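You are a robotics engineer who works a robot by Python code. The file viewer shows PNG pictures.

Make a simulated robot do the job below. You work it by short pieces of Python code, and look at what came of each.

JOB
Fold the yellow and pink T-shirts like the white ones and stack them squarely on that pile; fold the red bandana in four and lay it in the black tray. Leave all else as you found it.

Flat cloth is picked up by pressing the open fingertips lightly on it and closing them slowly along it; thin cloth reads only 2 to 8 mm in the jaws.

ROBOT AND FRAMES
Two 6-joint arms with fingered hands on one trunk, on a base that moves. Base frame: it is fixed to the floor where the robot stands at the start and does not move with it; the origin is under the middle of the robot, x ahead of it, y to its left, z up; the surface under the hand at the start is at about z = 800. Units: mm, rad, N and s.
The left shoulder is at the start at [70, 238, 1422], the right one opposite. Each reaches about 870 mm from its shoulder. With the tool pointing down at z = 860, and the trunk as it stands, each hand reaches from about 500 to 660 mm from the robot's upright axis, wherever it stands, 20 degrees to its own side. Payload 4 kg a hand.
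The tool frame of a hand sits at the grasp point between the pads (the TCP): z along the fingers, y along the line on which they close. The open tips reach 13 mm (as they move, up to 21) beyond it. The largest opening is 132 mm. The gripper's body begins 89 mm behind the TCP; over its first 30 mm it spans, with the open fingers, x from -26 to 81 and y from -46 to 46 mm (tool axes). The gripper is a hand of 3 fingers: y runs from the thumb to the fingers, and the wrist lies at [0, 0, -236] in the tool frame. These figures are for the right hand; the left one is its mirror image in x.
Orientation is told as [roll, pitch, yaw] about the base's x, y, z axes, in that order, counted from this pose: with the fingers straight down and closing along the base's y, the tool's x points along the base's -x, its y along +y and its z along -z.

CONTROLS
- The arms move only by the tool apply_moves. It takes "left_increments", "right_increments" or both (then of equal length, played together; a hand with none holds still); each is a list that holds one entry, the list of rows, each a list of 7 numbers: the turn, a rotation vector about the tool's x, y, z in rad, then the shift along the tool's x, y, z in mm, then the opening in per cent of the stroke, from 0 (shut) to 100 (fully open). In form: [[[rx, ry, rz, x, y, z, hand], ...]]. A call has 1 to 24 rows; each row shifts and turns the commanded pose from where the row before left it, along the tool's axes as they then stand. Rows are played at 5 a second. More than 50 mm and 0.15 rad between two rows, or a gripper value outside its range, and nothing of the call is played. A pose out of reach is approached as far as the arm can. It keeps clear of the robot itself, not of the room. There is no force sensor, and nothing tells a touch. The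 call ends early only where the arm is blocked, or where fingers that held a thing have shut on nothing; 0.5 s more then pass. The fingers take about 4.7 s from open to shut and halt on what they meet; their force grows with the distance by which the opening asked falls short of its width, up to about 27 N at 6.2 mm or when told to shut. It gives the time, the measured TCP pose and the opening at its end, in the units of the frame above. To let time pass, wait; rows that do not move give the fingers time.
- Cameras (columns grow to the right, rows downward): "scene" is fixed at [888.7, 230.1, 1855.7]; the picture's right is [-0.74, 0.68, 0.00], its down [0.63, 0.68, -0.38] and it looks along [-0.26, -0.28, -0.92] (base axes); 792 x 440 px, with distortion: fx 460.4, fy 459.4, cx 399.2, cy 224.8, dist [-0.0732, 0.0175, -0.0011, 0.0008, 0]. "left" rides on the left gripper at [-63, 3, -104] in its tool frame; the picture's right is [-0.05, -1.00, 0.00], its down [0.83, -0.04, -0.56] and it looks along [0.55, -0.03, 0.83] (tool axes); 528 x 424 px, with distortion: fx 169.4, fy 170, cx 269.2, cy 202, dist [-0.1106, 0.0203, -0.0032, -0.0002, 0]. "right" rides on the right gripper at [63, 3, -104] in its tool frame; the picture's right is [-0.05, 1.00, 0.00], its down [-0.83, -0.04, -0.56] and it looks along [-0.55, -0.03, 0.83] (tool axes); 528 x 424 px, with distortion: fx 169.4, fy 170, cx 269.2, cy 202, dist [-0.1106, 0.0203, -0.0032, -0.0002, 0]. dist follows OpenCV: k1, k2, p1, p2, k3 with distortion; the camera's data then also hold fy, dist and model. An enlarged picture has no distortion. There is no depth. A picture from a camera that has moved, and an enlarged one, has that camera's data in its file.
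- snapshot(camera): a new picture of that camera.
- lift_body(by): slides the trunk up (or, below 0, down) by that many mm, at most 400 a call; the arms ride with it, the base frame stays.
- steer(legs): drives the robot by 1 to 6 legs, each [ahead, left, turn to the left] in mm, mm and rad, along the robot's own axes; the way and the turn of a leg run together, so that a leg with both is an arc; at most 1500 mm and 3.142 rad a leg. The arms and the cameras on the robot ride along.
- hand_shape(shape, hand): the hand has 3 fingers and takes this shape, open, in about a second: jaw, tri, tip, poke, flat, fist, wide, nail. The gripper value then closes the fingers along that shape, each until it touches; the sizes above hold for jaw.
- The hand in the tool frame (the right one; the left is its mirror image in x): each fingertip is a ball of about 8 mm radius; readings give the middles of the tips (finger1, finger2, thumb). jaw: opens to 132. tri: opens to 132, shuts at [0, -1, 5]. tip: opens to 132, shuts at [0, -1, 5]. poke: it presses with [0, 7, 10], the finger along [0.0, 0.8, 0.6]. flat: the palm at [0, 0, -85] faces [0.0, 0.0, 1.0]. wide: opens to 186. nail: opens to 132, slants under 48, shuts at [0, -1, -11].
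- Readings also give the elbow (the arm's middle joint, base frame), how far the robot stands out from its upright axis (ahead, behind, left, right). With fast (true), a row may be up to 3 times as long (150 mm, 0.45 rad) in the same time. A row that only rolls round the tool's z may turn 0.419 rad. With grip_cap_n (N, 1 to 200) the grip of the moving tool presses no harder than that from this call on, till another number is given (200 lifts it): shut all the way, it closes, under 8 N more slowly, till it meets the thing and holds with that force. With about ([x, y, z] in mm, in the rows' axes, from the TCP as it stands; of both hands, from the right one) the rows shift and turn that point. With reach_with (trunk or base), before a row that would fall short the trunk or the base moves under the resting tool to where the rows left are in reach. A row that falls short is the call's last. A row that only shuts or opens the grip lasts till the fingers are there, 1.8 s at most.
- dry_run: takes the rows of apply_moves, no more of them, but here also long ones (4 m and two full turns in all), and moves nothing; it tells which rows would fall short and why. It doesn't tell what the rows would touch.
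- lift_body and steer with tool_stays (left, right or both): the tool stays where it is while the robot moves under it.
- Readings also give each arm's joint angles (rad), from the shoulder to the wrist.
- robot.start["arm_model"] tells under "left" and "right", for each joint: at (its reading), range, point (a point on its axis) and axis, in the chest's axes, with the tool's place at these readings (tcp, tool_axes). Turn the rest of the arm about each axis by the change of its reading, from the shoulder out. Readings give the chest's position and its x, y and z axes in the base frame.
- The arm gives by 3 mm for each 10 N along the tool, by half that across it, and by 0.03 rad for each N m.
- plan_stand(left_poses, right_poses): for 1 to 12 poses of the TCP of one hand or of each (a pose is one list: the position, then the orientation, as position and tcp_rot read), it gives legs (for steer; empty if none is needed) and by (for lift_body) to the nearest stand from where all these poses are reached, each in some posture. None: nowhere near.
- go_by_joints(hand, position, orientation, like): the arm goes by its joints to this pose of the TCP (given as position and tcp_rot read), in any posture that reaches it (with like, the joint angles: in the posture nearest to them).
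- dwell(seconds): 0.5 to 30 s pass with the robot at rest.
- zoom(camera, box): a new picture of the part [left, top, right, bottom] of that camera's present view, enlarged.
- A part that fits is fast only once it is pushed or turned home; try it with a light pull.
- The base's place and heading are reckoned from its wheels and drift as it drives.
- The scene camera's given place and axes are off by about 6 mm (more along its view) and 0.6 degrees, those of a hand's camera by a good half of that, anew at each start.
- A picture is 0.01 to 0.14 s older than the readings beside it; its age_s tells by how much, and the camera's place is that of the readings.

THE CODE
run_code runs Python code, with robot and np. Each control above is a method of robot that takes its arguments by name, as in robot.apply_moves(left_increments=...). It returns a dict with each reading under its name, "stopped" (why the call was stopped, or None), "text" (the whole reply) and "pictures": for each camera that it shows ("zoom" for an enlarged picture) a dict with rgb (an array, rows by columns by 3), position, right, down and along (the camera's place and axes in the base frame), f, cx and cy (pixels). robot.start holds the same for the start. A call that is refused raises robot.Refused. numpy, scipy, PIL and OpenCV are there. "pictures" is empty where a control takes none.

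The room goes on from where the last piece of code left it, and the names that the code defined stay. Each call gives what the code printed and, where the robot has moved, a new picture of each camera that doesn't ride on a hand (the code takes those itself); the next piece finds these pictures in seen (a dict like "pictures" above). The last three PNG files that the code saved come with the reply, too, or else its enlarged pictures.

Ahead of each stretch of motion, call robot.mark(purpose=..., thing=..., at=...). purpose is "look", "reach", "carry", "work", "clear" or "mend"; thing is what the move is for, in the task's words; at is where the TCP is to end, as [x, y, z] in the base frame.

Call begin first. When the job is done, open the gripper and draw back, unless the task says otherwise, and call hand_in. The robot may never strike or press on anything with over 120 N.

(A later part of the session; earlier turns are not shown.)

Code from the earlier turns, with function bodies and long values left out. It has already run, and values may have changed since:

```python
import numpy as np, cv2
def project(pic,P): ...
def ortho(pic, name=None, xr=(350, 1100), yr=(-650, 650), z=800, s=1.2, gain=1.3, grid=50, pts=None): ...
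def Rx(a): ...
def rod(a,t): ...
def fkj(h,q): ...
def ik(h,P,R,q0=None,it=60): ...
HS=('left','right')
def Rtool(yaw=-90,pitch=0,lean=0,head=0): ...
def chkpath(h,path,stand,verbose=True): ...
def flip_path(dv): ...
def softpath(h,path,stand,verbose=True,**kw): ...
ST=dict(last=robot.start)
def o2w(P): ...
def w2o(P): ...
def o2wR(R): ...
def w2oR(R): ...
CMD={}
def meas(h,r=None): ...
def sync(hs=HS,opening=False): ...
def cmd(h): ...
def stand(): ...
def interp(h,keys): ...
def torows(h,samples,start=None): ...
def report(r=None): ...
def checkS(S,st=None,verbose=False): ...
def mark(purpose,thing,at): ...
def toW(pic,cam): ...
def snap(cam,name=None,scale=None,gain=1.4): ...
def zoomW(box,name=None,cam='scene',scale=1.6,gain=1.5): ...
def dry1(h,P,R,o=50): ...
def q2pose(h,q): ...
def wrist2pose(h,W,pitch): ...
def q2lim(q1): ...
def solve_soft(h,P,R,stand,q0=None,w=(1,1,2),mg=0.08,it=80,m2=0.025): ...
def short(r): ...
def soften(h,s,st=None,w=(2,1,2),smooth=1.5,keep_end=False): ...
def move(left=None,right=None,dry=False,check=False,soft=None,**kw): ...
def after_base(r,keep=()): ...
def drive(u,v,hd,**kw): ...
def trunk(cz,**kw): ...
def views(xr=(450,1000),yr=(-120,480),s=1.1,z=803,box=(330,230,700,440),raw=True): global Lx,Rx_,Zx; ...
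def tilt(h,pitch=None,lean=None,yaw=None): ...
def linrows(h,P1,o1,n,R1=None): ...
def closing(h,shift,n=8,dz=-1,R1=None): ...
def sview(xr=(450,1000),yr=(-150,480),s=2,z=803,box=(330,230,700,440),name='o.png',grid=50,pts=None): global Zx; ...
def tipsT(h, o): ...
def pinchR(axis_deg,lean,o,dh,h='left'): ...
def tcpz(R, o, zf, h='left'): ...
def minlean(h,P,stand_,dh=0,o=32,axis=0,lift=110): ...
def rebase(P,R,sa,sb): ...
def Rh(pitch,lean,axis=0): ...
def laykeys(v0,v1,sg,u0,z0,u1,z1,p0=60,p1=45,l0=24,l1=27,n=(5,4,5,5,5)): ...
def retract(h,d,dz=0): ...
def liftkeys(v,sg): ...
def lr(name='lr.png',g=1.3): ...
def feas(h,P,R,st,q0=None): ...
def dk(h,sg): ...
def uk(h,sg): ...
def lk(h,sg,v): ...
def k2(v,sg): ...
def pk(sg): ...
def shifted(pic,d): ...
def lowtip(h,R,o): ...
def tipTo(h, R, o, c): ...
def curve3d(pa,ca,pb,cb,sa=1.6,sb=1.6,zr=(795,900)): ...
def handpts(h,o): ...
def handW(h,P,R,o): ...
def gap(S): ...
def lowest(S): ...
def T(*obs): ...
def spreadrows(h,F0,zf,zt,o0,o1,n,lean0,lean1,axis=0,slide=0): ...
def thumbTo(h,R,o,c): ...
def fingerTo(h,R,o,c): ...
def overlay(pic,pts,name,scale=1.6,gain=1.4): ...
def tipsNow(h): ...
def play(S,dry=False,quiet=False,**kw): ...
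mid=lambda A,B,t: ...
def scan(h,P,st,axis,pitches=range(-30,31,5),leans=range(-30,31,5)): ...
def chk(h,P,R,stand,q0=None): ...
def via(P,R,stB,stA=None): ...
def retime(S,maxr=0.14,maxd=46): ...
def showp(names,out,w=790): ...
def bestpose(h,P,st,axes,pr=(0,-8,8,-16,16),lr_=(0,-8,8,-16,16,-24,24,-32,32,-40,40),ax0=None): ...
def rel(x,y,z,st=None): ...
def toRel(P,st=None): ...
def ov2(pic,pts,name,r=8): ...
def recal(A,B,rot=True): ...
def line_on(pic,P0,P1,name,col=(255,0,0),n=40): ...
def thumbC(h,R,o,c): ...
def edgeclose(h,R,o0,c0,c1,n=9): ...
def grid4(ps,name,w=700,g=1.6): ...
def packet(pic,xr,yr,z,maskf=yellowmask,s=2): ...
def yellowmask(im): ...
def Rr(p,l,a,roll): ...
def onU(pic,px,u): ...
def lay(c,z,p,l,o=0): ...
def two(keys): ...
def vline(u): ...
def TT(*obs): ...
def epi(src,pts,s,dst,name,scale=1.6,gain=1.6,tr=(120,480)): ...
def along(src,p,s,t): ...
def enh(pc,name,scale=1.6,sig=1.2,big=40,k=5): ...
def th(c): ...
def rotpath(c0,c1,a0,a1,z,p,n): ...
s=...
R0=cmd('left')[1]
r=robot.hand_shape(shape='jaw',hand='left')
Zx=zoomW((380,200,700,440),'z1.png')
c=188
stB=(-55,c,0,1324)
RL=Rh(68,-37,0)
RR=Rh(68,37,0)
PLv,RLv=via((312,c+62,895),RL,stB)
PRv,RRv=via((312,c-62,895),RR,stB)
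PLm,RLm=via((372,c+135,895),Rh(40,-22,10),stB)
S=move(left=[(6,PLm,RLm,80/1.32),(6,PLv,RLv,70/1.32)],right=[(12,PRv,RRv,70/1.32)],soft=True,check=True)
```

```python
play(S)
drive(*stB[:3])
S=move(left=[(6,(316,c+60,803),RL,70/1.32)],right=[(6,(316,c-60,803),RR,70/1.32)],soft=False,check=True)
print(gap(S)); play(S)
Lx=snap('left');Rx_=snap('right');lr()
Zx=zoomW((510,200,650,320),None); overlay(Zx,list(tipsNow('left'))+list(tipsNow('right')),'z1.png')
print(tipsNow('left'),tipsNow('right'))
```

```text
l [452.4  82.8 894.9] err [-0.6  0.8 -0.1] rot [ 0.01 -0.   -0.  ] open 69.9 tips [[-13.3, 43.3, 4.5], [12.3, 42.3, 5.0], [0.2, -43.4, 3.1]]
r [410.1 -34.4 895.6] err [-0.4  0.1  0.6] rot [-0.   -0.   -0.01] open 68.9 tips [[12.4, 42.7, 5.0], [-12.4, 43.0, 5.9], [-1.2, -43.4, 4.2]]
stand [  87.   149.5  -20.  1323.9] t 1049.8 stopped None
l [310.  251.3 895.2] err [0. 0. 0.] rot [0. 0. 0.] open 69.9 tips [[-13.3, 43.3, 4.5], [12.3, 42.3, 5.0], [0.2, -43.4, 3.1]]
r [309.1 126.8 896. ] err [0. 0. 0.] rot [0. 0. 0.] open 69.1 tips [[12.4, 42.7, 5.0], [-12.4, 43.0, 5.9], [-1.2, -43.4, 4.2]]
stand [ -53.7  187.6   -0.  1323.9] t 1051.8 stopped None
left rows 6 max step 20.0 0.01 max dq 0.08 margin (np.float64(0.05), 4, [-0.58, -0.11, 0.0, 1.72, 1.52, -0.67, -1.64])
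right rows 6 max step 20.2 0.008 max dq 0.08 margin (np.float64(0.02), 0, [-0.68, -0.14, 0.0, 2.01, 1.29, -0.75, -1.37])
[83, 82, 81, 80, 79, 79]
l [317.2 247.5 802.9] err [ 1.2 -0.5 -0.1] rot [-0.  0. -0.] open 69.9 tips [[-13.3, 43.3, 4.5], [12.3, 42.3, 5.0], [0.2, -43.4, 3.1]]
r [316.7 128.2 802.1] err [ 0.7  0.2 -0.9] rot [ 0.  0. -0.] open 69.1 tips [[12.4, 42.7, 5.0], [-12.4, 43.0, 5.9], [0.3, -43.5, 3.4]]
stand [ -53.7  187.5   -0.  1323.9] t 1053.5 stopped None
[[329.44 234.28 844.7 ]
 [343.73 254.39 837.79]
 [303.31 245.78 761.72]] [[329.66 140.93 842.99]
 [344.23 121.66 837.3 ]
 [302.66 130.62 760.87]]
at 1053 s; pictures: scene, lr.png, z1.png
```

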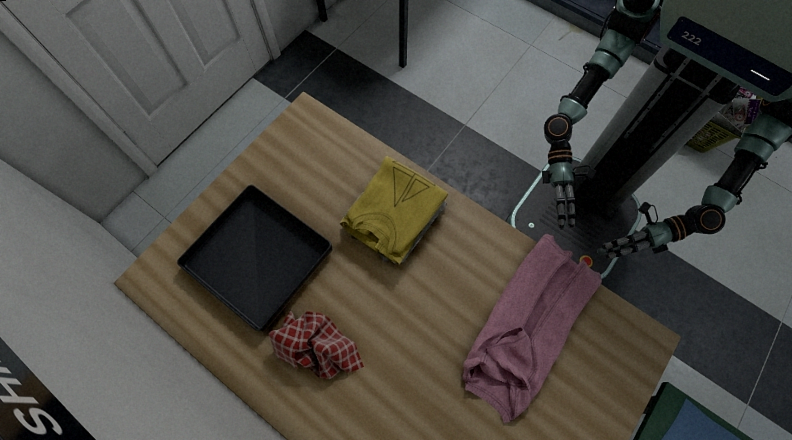

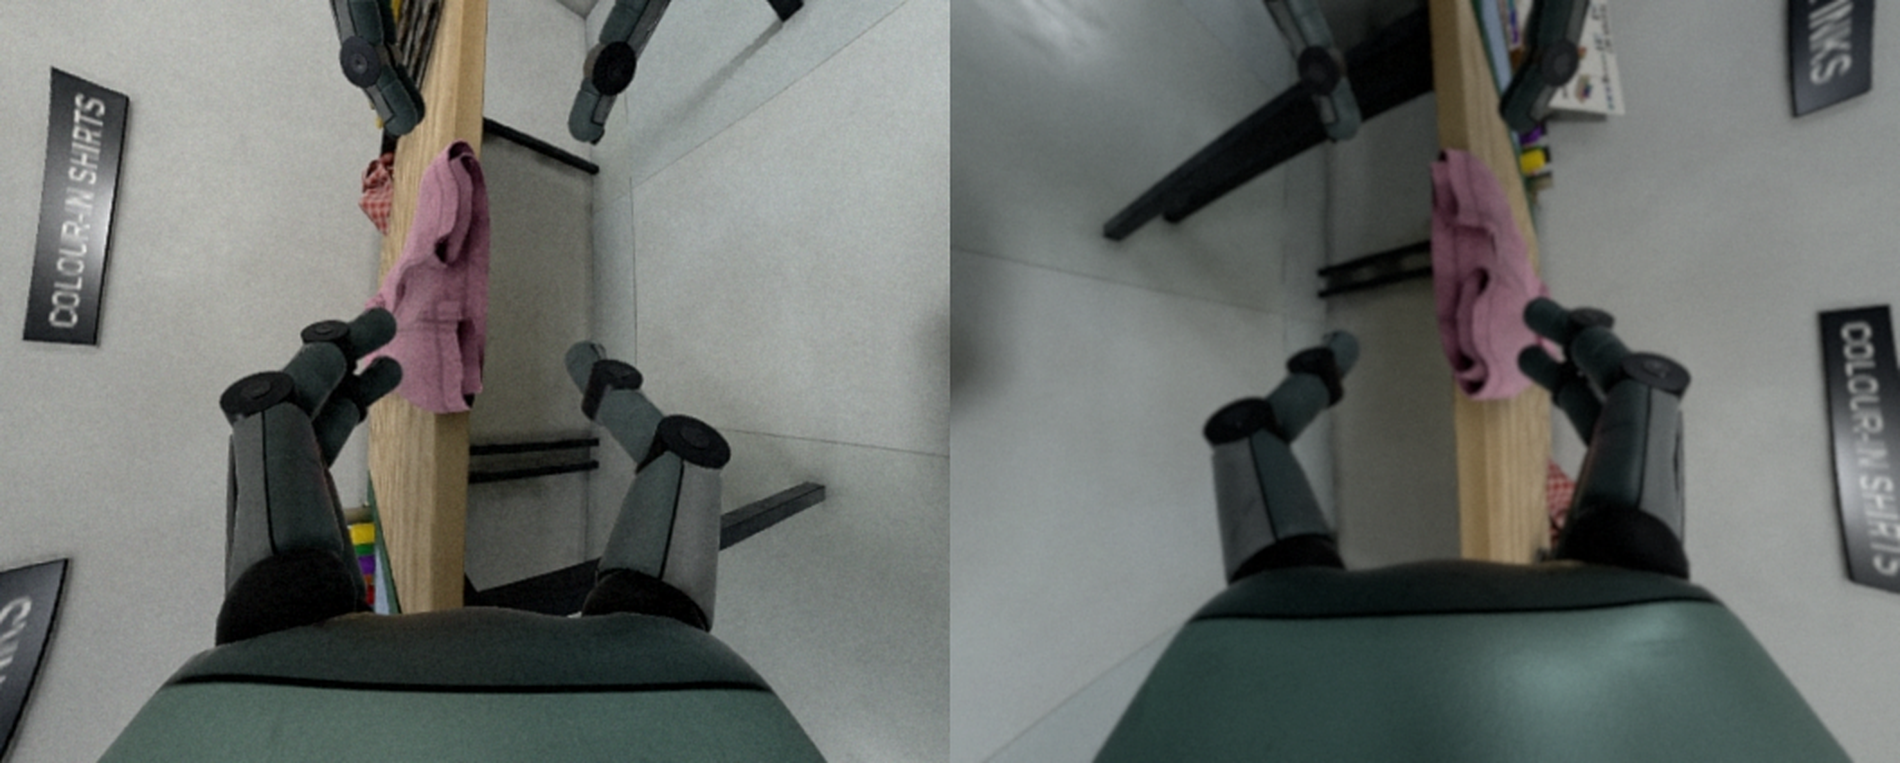

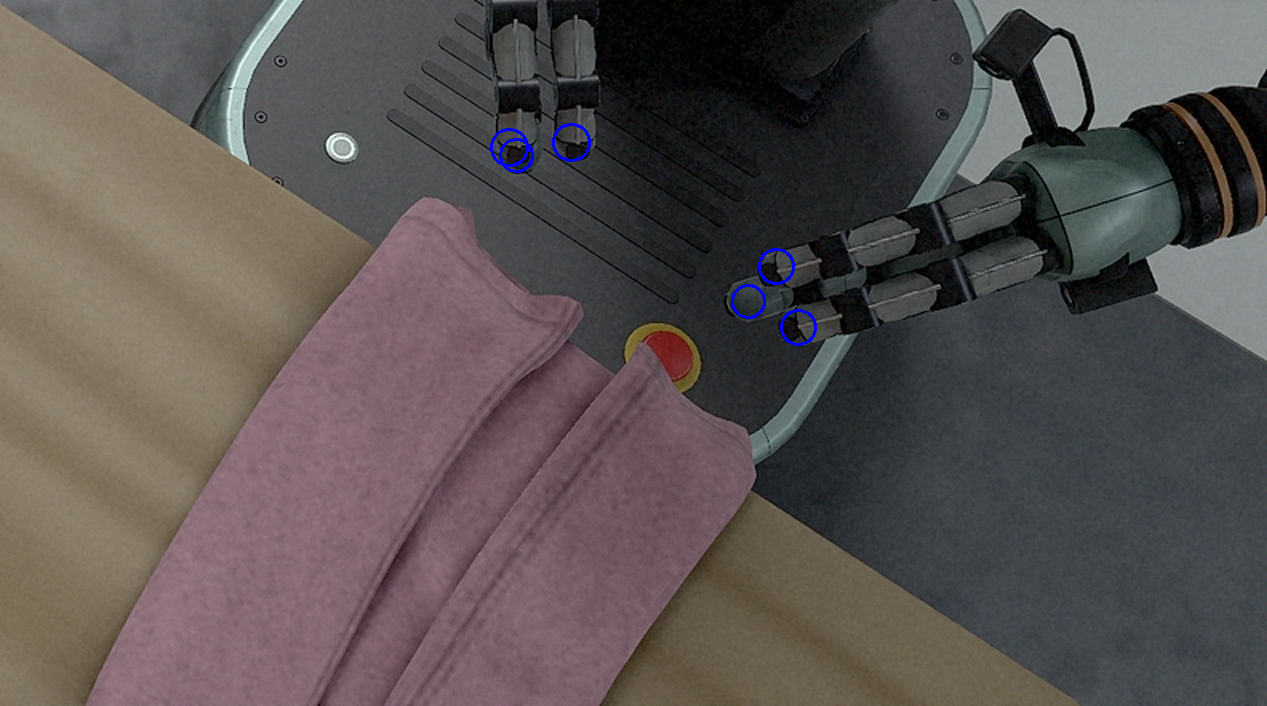

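```python
ZL=zoomW((200,60,320,250),'z1.png',cam='left',gain=1.6)
ZR=zoomW((230,60,350,250),'z2.png',cam='right',gain=1.6)
for Z_,n in ((ZL,'L'),(ZR,'R')):
    print(n,[ (v,z,np.round(project(Z_,np.array([400.,v,z]))*1.6).tolist()) for v in (100,188,275) for z in (800,775)])
a=ortho(Zx,'a.png',xr=(330,480),yr=(70,310),z=795,s=4,gain=1.6)
```

```text
L [(100, 800, [388.0, 108.0]), (100, 775, [451.0, 131.0]), (188, 800, [375.0, 344.0]), (188, 775, [441.0, 357.0]), (275, 800, [363.0, 591.0]), (275, 775, [430.0, 591.0])]
R [(100, 800, [436.0, 589.0]), (100, 775, [369.0, 590.0]), (188, 800, [422.0, 344.0]), (188, 775, [358.0, 356.0]), (275, 800, [410.0, 113.0]), (275, 775, [348.0, 136.0])]
at 1053 s; pictures: z1.png, z2.png, a.png
```

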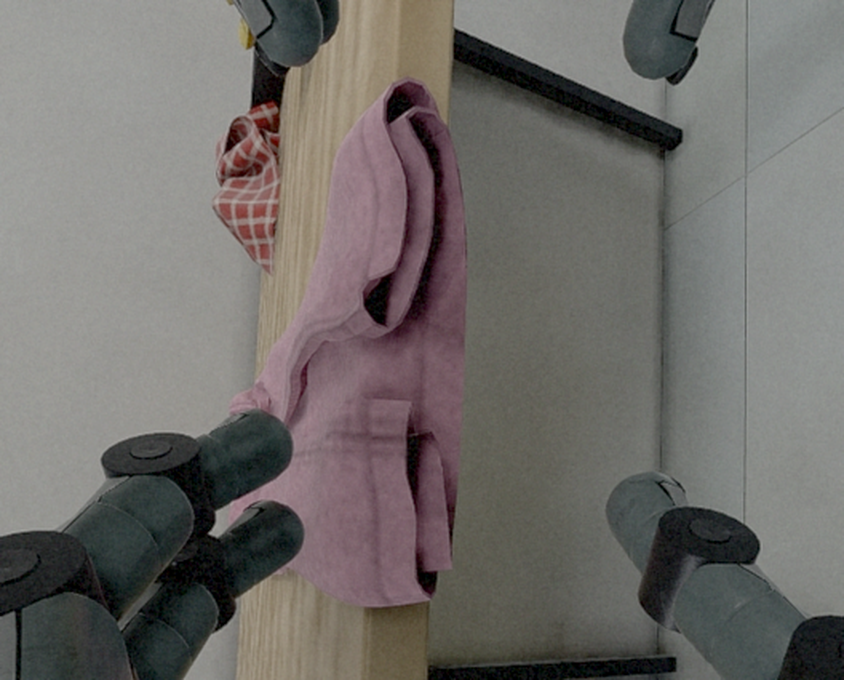

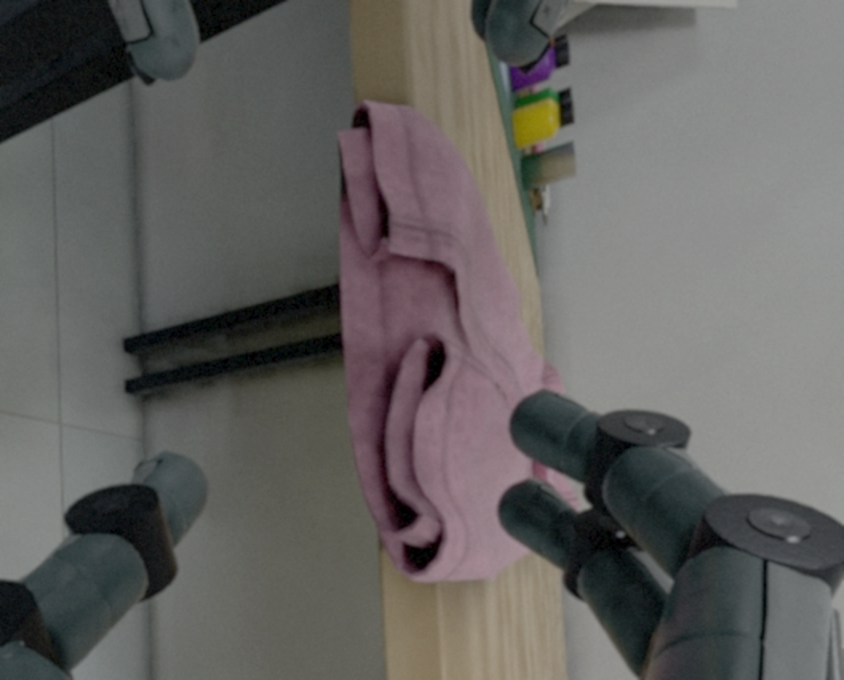

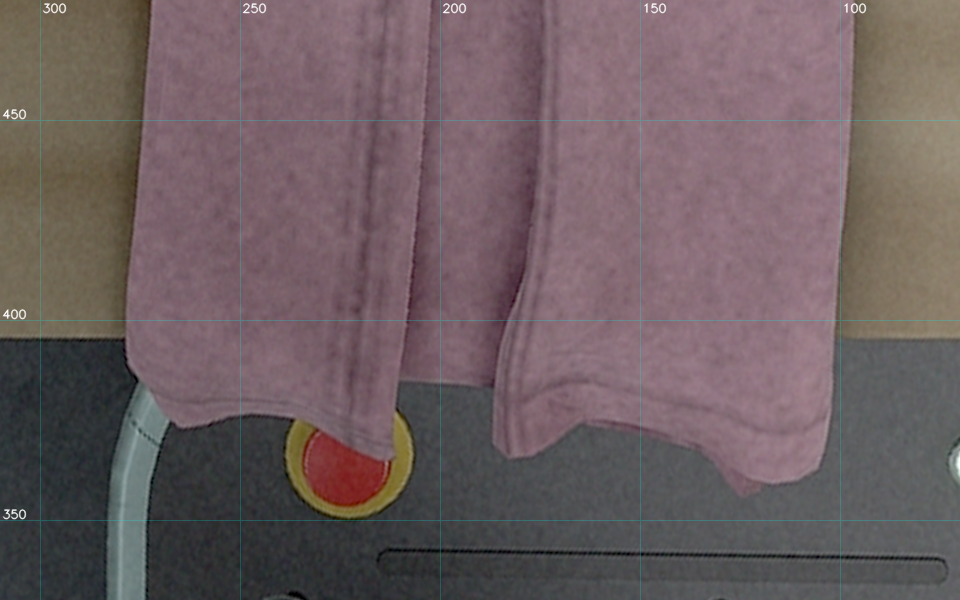

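```python
T((ZL,(452,570)),(ZR,(338,130))); T((ZL,(412,402)),(ZR,(388,252)))
c=190
def seq(h,R,v):
    k=[(4,thumbC(h,R,76,(348,v,751)),R,76/1.32),(5,thumbC(h,R,76,(401,v,753)),R,76/1.32)]
    s=interp(h,k)
    pts=[(401,756,73),(399,761,68),(395,766,62),(391,771,55),(388,776,48),(387,781,41),(387,785,34),(387,788,27),(387,791,20),(387,793,13),(387,794.5,6),(387,795,0)]
    s2=[(thumbC(h,R,o,(u,v,z)),R,o/1.32) for u,z,o in pts]
    return s,s2+[s2[-1]]*2
sl,sl2=seq('left',RL,c+60); sr,sr2=seq('right',RR,c-60)
for P,R,o in sl[-1:]+sl2[:-2]:
    print(np.round(P+tipsT('left',o*1.32)@R.T)[:,[0,2]].tolist())
S={'left':sl,'right':sr}; checkS(S); print(gap(S))
mark('reach','pink T-shirt',sl2[-1][0])
play(S)
Lx=snap('left');Rx_=snap('right');lr()
```

```text
[384. 266. 775.] [[-3.5, -0.3], [-3.3, 0.0]]
[378. 213. 795.] [[-3.0, -0.3], [-2.9, 0.2]]
[[444.0, 836.0], [430.0, 841.0], [401.0, 753.0]]
[[442.0, 836.0], [429.0, 842.0], [401.0, 756.0]]
[[439.0, 837.0], [425.0, 842.0], [399.0, 761.0]]
[[432.0, 836.0], [419.0, 841.0], [395.0, 766.0]]
[[426.0, 835.0], [412.0, 840.0], [391.0, 771.0]]
[[420.0, 833.0], [407.0, 838.0], [388.0, 776.0]]
[[416.0, 832.0], [403.0, 837.0], [387.0, 781.0]]
[[414.0, 829.0], [400.0, 834.0], [387.0, 785.0]]
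[[411.0, 826.0], [398.0, 831.0], [387.0, 788.0]]
[[409.0, 822.0], [395.0, 827.0], [387.0, 791.0]]
[[406.0, 818.0], [393.0, 823.0], [387.0, 793.0]]
[[403.0, 813.0], [390.0, 818.0], [387.0, 794.0]]
[[401.0, 808.0], [388.0, 813.0], [387.0, 795.0]]
left rows 9 max step 14.2 0.0 max dq 0.04 margin (np.float64(0.06), 0, [-0.54, -0.1, 0.0, 1.66, 1.55, -0.66, -1.68])
right rows 9 max step 14.1 0.0 max dq 0.04 margin (np.float64(0.05), 0, [-0.54, -0.11, 0.0, 1.66, 1.54, -0.66, -1.68])
[80, 81, 83, 83, 83, 83, 83, 83, 83]
l [416.3 251.9 796.2] err [ 0.5 -0.2 -1.2] rot [-0.  0. -0.] open 75.9 tips [[-12.1, 45.4, 5.4], [11.7, 45.7, 5.0], [0.3, -46.8, 4.2]]
r [416.9 128.2 796.5] err [ 1.1  0.4 -0.9] rot [ 0.  0. -0.] open 75.6 tips [[11.8, 46.2, 5.0], [-12.1, 46.5, 5.3], [0.2, -47.5, 3.8]]
stand [ -53.7  187.5   -0.  1323.9] t 1056.4 stopped None
at 1056 s; pictures: scene, lr.png
```

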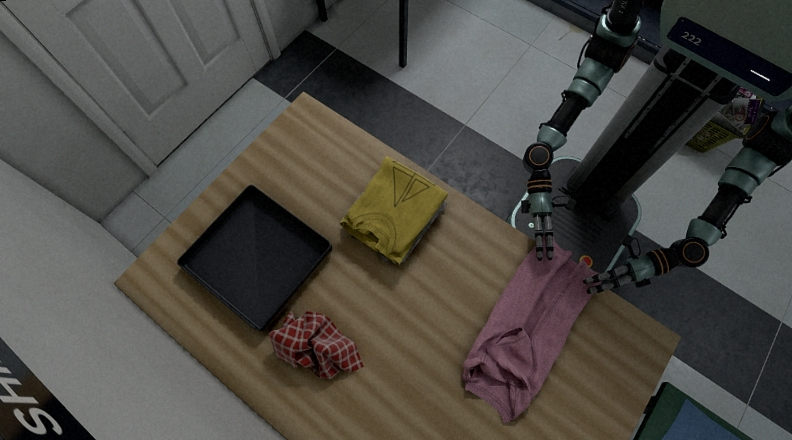

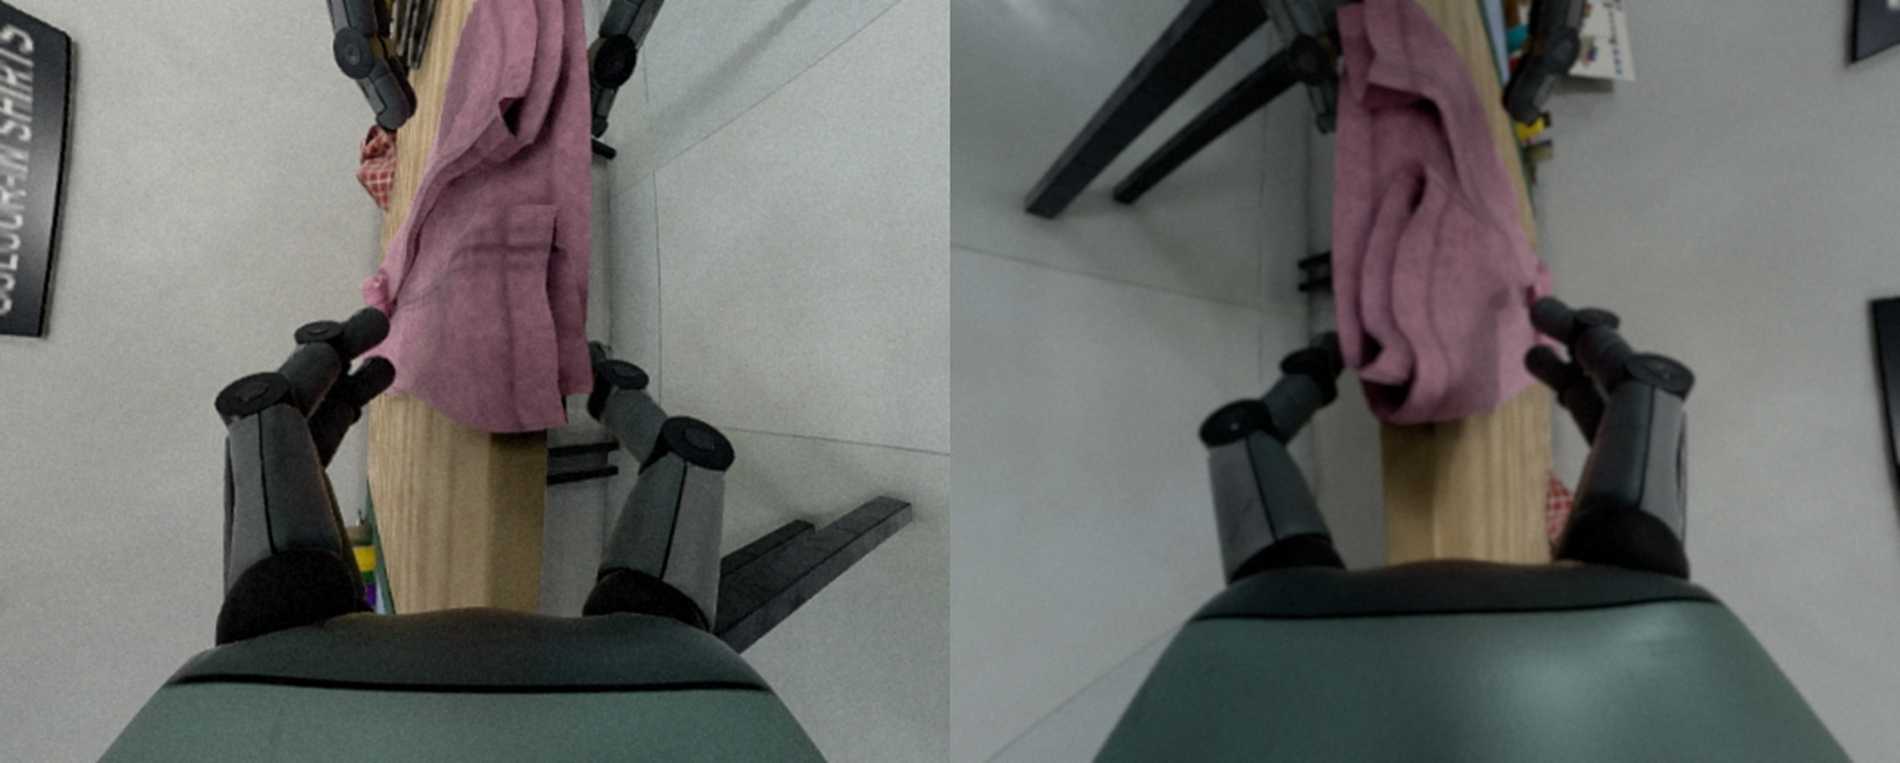

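```python
mark('work','pink T-shirt',sl2[-1][0])
play({'left':sl2,'right':sr2})
Lx=snap('left');Rx_=snap('right');lr()
Zx=zoomW((380,200,700,440),'z1.png')
a=ortho(Zx,'a.png',xr=(340,860),yr=(0,400),z=808,s=2,gain=1.6)
```

```text
l [388.4 252.3 806.2] err [0.8 0.2 2.1] rot [-0. -0. -0.] open 8.6 tips [[-12.4, 8.2, 3.2], [11.7, 10.2, 3.9], [0.8, -5.0, 0.5]]
r [388.2 128.6 804.9] err [0.6 0.7 0.8] rot [ 0.  0. -0.] open 0.0 tips [[12.0, 7.2, 7.2], [-12.2, 12.2, 6.8], [-0.2, -8.7, 6.1]]
stand [ -53.7  187.6   -0.  1324. ] t 1059.7 stopped None
at 1061 s; pictures: scene, lr.png, z1.png, a.png
```

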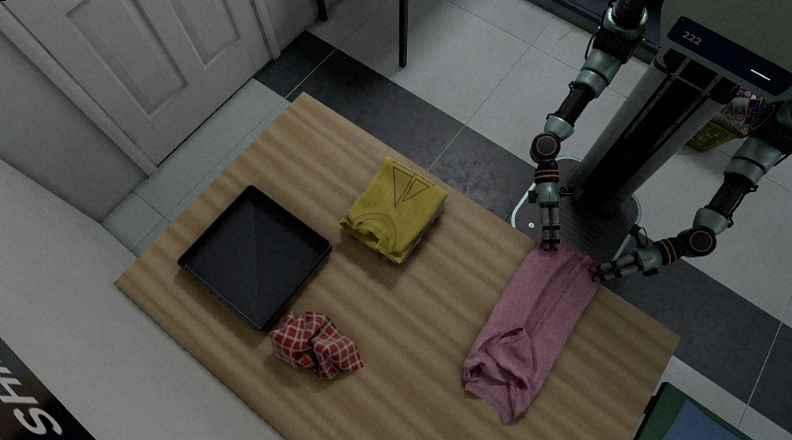

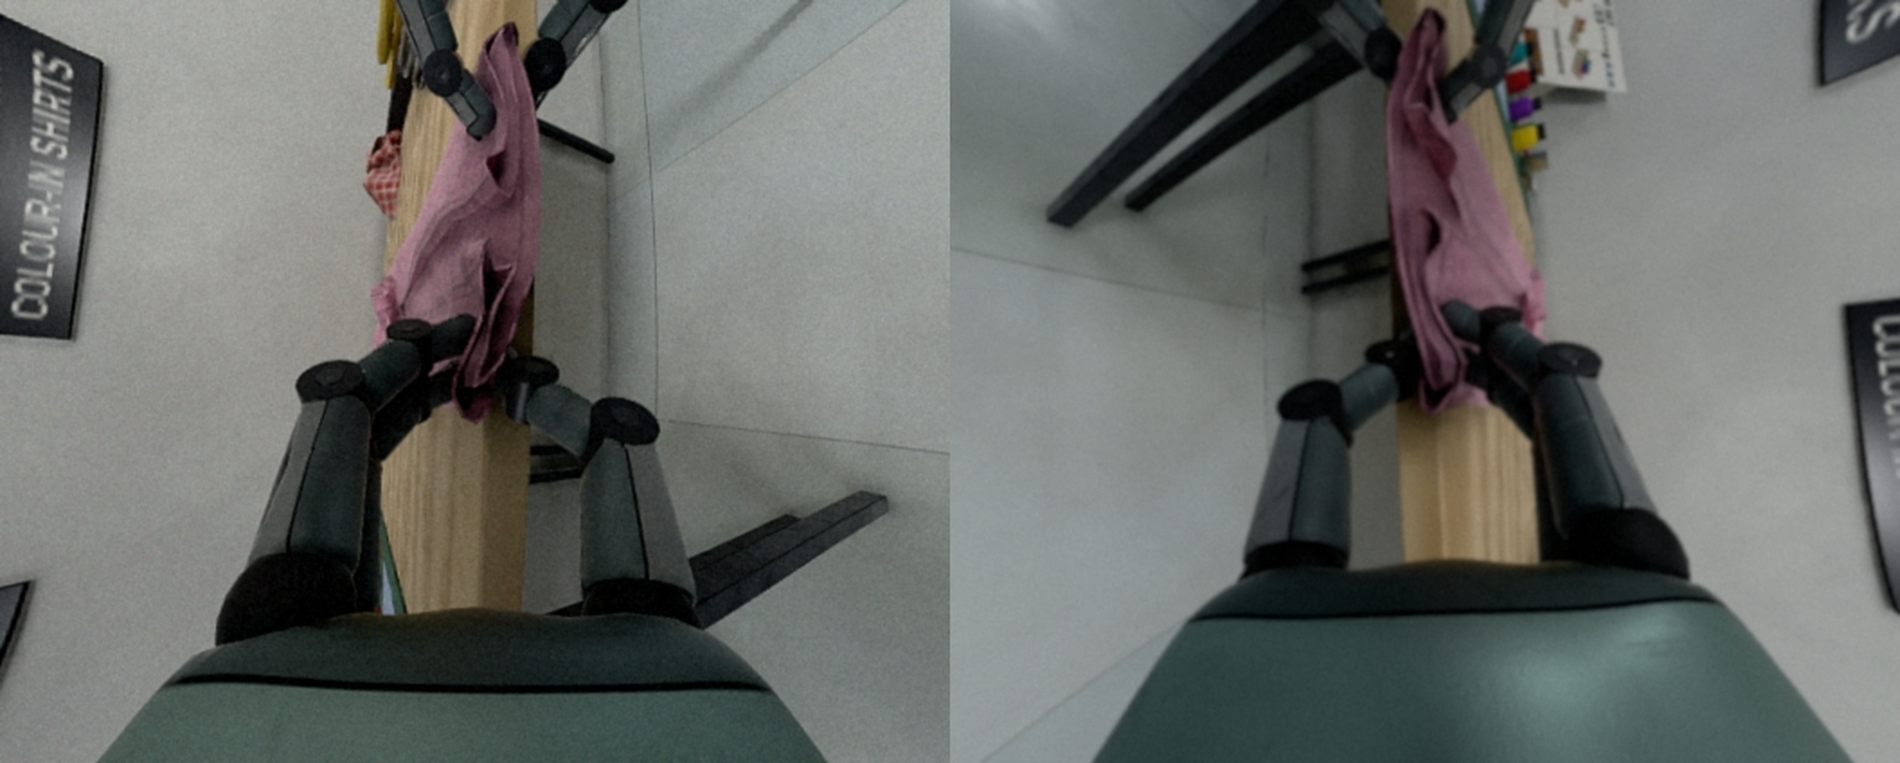

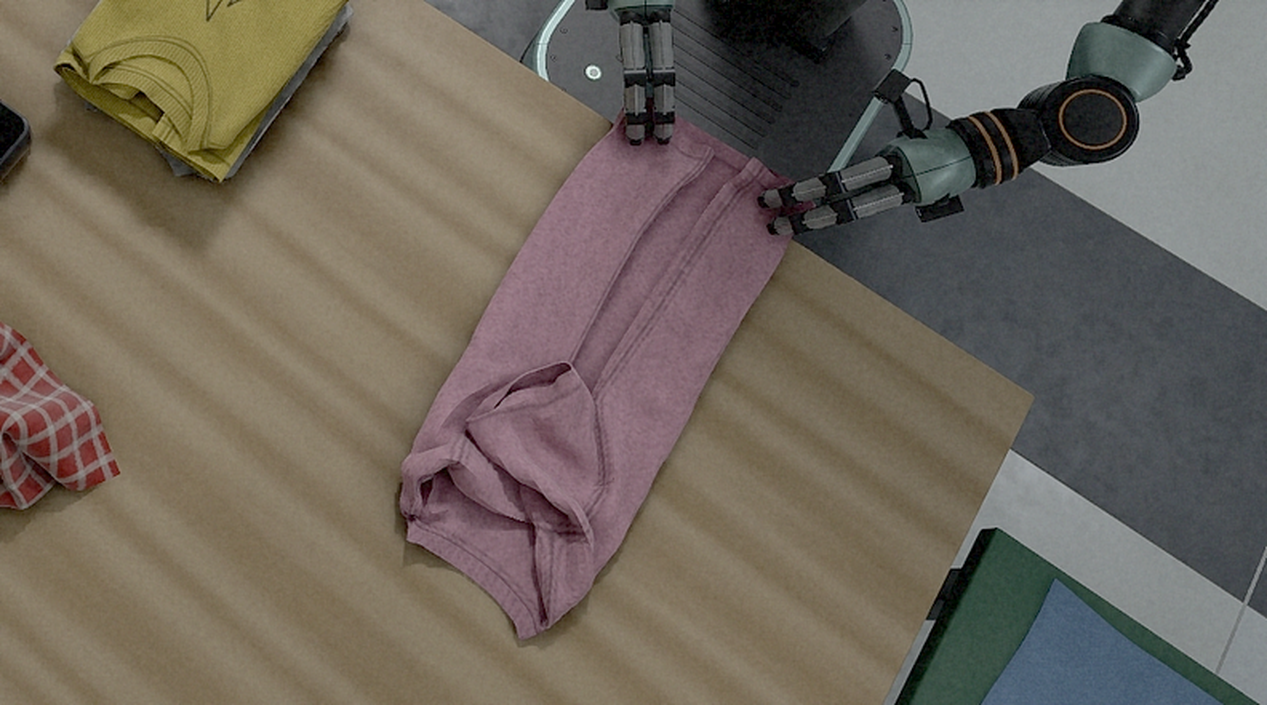

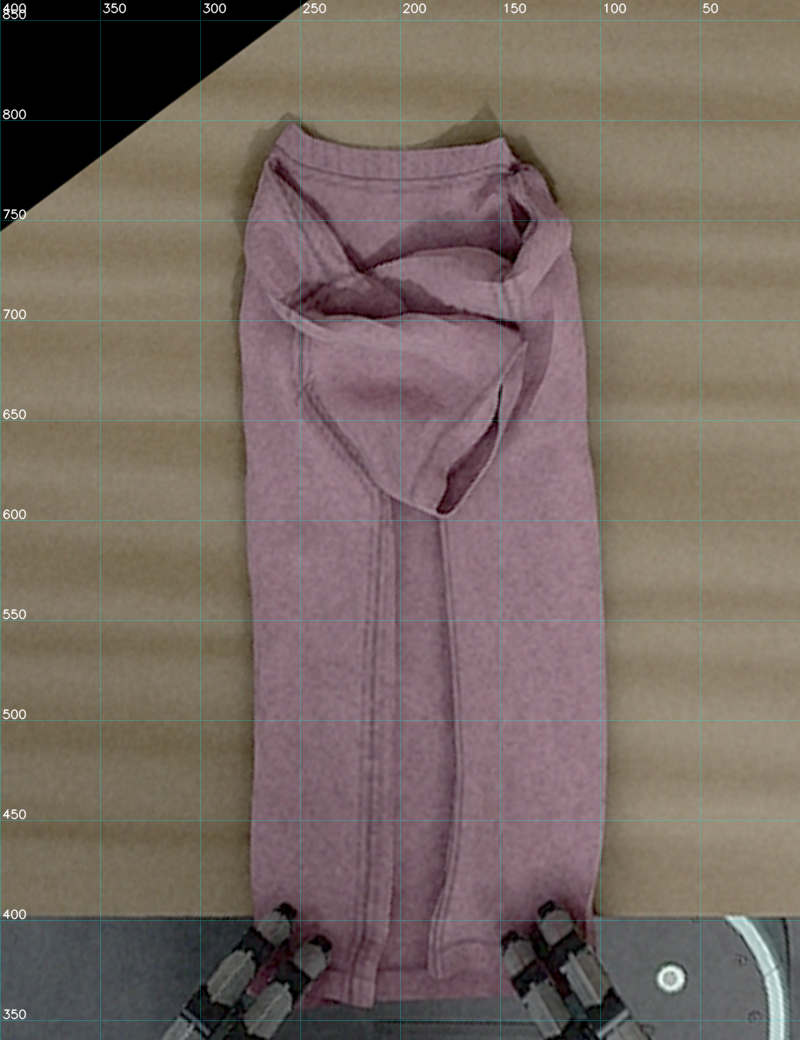

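```python
r=robot.snapshot(camera='right')
print({k:v for k,v in r.items() if 'open' in k or 'fingertips' in k})
ZR=zoomW((220,140,330,250),'z2.png',cam='right',gain=1.9)
ZL=zoomW((220,0,330,110),'z1.png',cam='left',gain=1.9)
```

```text
{}
at 1063 s; pictures: z2.png, z1.png
```

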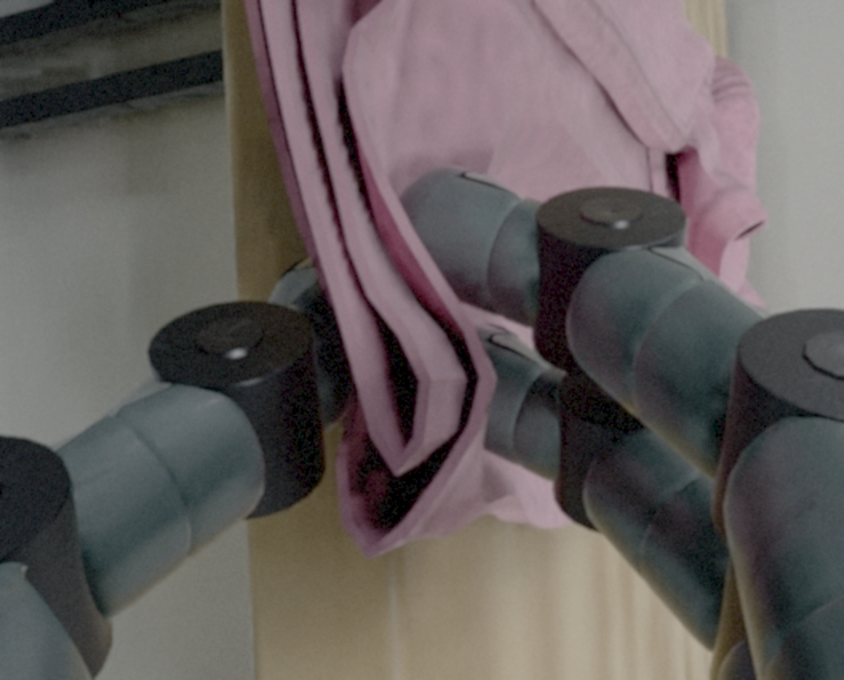

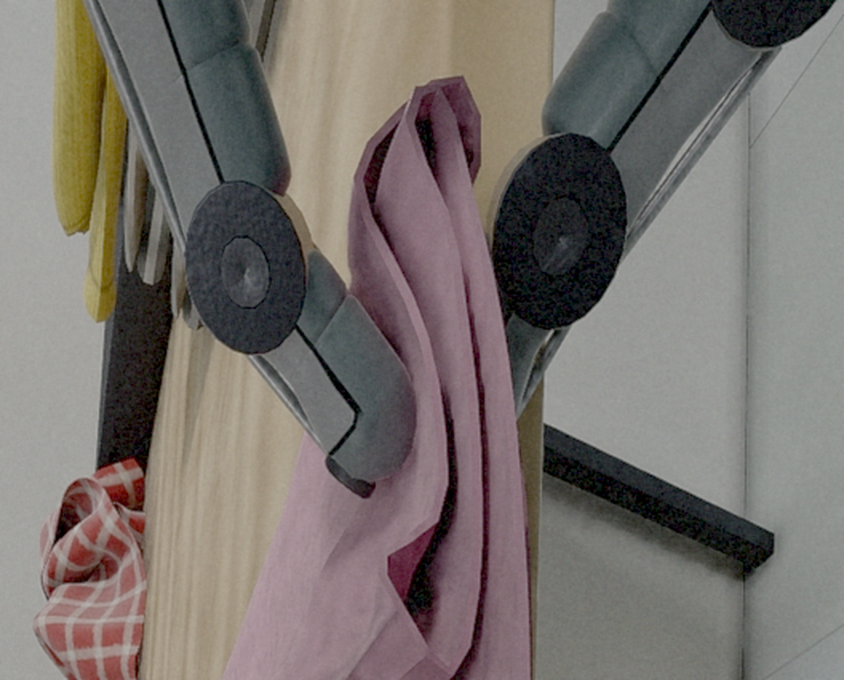

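```python
hd=0
for ur in (190,220,245):
    st=(ur,192,0,1324)
    print(ur,[[feas(h,*lay((u,195),z,p,l)[h][:2],st) for h in HS] for u,z,p,l in ((712,876,6,37),(730,855,-15,37),(738,836,-34,37),(738,836,-30,40),(790,860,6,37))])
def lay(c,z,p,l,o=0,w=62.2):
    c=np.array(c,float); e=np.array([-np.sin(np.radians(hd)),np.cos(np.radians(hd))])
    return {h:(np.append(c+s*w*e,z),Rh(p,-s*l,hd),o) for h,s in (('left',1),('right',-1))}
K=two([(3,lay((394,190),828,58,37)),(4,lay((420,190),862,36,37)),(5,lay((470,190),878,6,37))])
S=move(**K,soft=True,check=True); print(gap(S),lowest(S)); play(S,dry=True)
```

```text
190 [[np.True_, np.True_], [np.True_, np.True_], [np.False_, np.False_], [np.False_, np.False_], [np.True_, np.True_]]
220 [[np.True_, np.True_], [np.True_, np.True_], [np.False_, np.False_], [np.True_, np.False_], [np.True_, np.True_]]
245 [[np.True_, np.True_], [np.True_, np.True_], [np.True_, np.True_], [np.True_, np.True_], [np.True_, np.True_]]
left rows 12 max step 12.7 0.128 max dq 0.2 margin (np.float64(0.04), 4, [-0.3, -0.12, 0.0, 1.84, 0.76, -0.94, -0.63])
right rows 12 max step 12.7 0.128 max dq 0.2 margin (np.float64(0.03), 4, [-0.3, -0.13, 0.0, 1.84, 0.76, -0.95, -0.65])
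[83, 83, 83, 83, 83, 83, 83, 83, 83, 83, 83, 83] {'left': [777, 789, 802, 814, 827, 837, 844, 850, 855, 858, 859, 860], 'right': [777, 789, 802, 814, 827, 837, 844, 850, 855, 858, 859, 860]}
DRY: ['every row is in reach']
at 1066 s; pictures: scene
```

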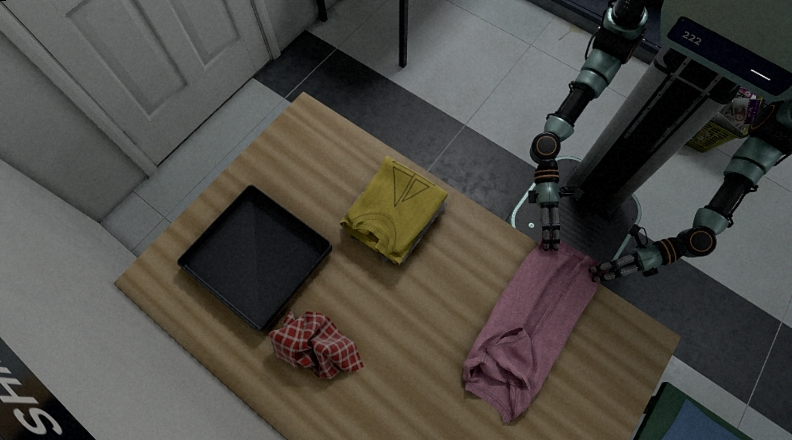

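```python
K=two([(3,lay((392,190),826,58,37)),(4,lay((405,190),855,36,37)),(5,lay((428,190),876,8,37))])
S=move(**K,soft=True,check=True); print(gap(S),lowest(S))
mark('work','pink T-shirt',(738,257,836))
play(S)
drive(235,192,0)
Zx=zoomW((400,240,660,440),'z1.png')
a=ortho(Zx,'a.png',xr=(480,860),yr=(0,400),z=812,s=2,gain=1.6)
Lx=snap('left');Rx_=snap('right');lr()
```

```text
left rows 12 max step 8.5 0.119 max dq 0.2 margin (np.float64(0.04), 6, [-0.22, -0.12, 0.0, 1.88, 0.62, -1.18, -0.37])
right rows 12 max step 8.5 0.119 max dq 0.2 margin (np.float64(0.03), 4, [-0.32, -0.13, 0.0, 1.83, 0.78, -0.94, -0.67])
[83, 83, 83, 83, 83, 83, 83, 83, 83, 83, 83, 83] {'left': [777, 788, 800, 810, 822, 830, 837, 843, 850, 855, 857, 858], 'right': [777, 788, 800, 810, 822, 830, 837, 843, 850, 855, 857, 858]}
l [428.6 251.7 875.3] err [ 0.6 -0.5 -0.7] rot [-0. -0.  0.] open 3.0 tips [[-12.1, 8.3, 3.9], [12.5, 8.1, 3.8], [0.5, -4.7, 2.0]]
r [428.9 127.9 875.9] err [ 0.9  0.1 -0.1] rot [-0.  0. -0.] open 0.0 tips [[12.5, 6.3, 6.0], [-12.0, 7.1, 6.4], [0.2, -8.6, 3.7]]
stand [ -53.7  187.5   -0.  1323.9] t 1068.8 stopped None
l [718.  253.5 875.4] err [0. 0. 0.] rot [0. 0. 0.] open 3.0 tips [[-12.1, 8.3, 3.9], [12.1, 7.0, 4.1], [0.5, -4.7, 2.0]]
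r [718.4 130.  875.7] err [0. 0. 0.] rot [0. 0. 0.] open 0.0 tips [[12.5, 6.3, 6.0], [-12.0, 7.1, 6.4], [0.2, -8.6, 3.7]]
stand [ 236.4  190.1   -0.1 1323.9] t 1071.5 stopped None
at 1072 s; pictures: scene, z1.png, a.png, lr.png
```

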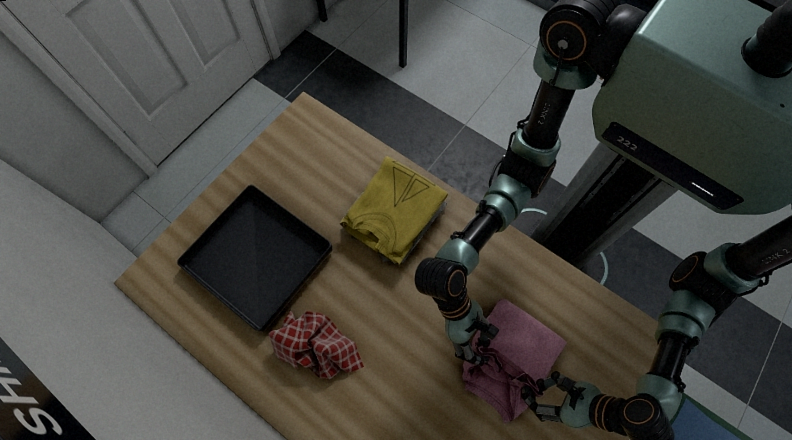

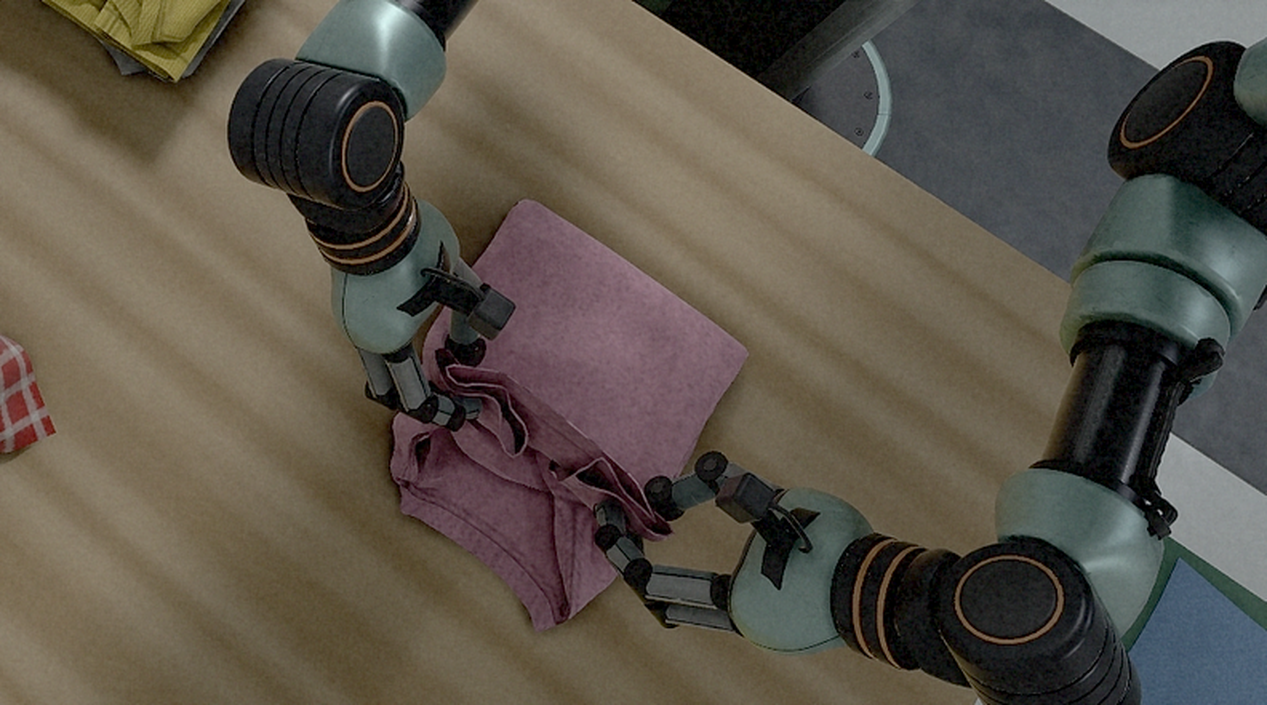

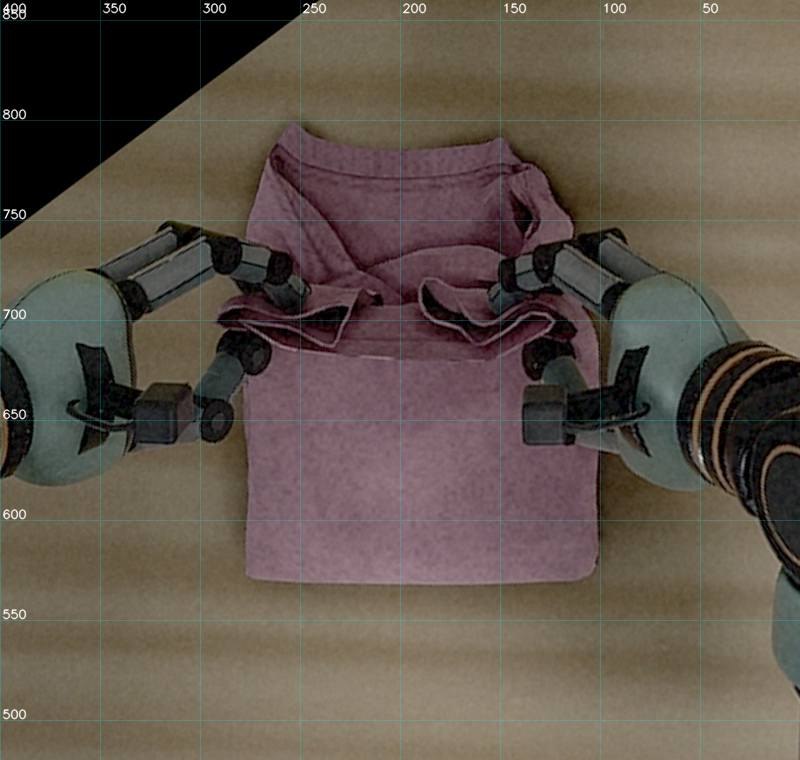

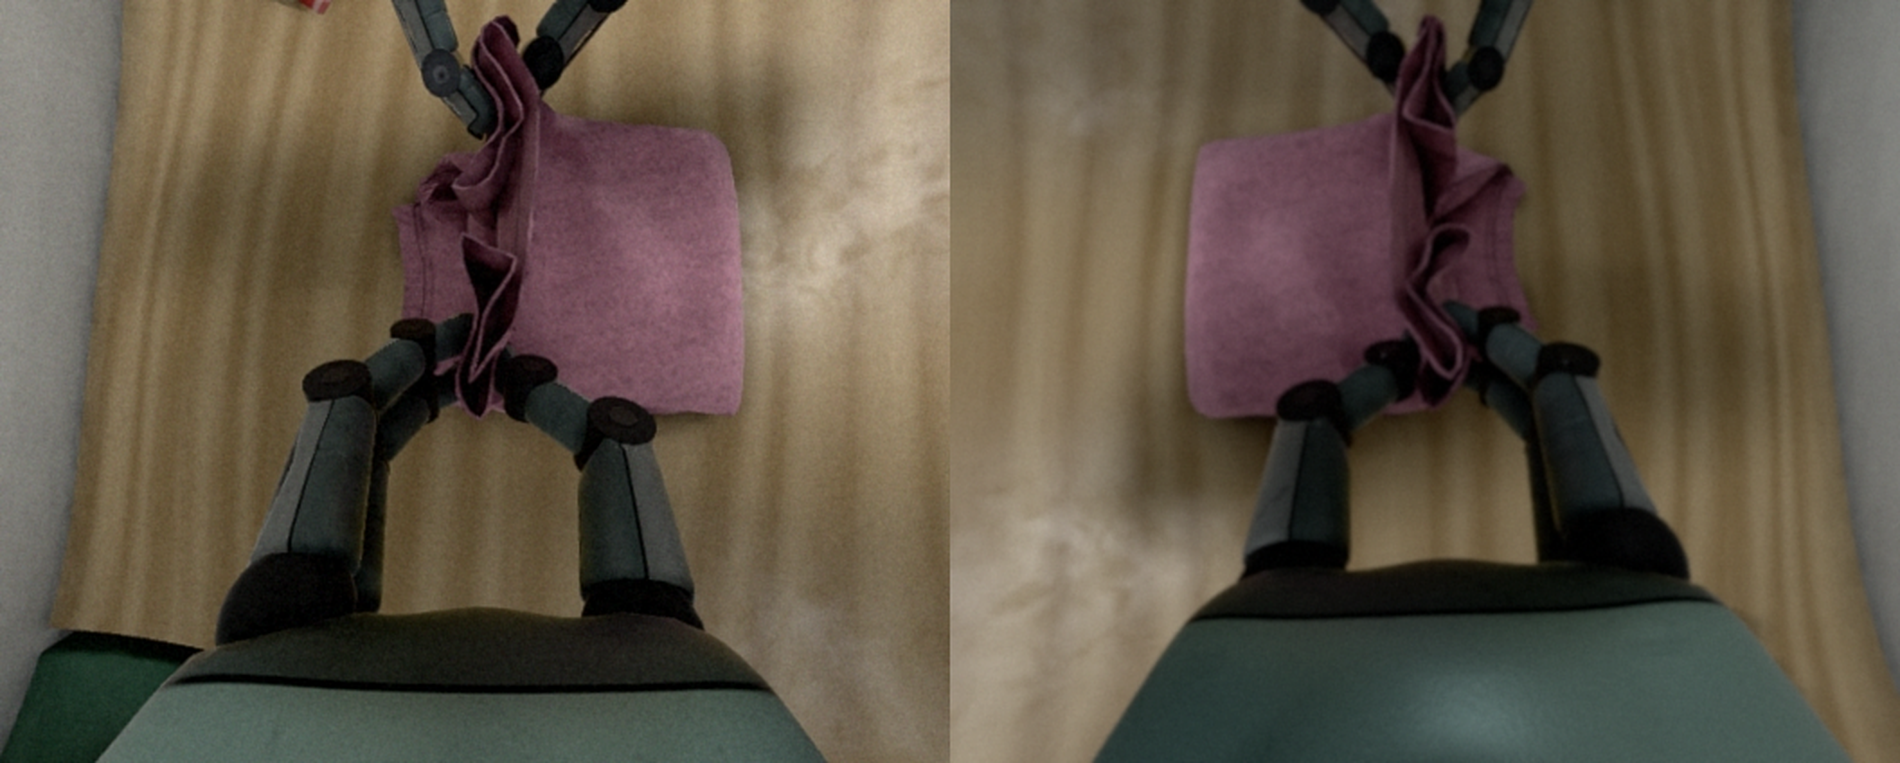

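```python
K=two([(4,lay((733,194),861,-13,37)),(4,lay((744,195),840,-31,37))])
S=move(**K,soft=True,check=True); print(gap(S),lowest(S))
play(S)
Zx=zoomW((400,240,660,440),'z1.png')
a=ortho(Zx,'a.png',xr=(480,860),yr=(0,400),z=812,s=2,gain=1.6)
Lx=snap('left');Rx_=snap('right');lr()
print(tipsNow('left'),tipsNow('right'))
```

```text
left rows 8 max step 7.3 0.11 max dq 0.2 margin (np.float64(0.07), 0, [0.17, -0.09, 0.0, 1.63, 0.56, -1.7, 0.1])
right rows 8 max step 7.3 0.109 max dq 0.2 margin (np.float64(0.05), 0, [0.18, -0.11, 0.0, 1.62, 0.54, -1.7, 0.09])
[83, 83, 83, 83, 83, 83, 83, 83] {'left': [855, 850, 845, 840, 833, 826, 820, 817], 'right': [855, 850, 845, 840, 833, 826, 820, 817]}
l [745.1 257.2 839.4] err [ 1.1  0.  -0.6] rot [-0. -0. -0.] open 3.2 tips [[-12.0, 7.6, 4.2], [12.1, 7.0, 4.1], [0.5, -4.7, 2.0]]
r [744.7 133.1 839.6] err [ 0.7  0.3 -0.4] rot [-0.  0.  0.] open 0.0 tips [[12.5, 6.3, 6.0], [-12.0, 6.2, 4.8], [0.2, -8.6, 3.7]]
stand [ 236.4  190.2   -0.1 1323.9] t 1074.3 stopped None
[[753.58 245.1  838.85]
 [745.67 264.38 826.73]
 [740.07 256.41 840.19]] [[751.48 146.69 838.68]
 [744.3  126.39 826.94]
 [735.85 135.47 841.61]]
at 1075 s; pictures: scene, z1.png, a.png, lr.png
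```

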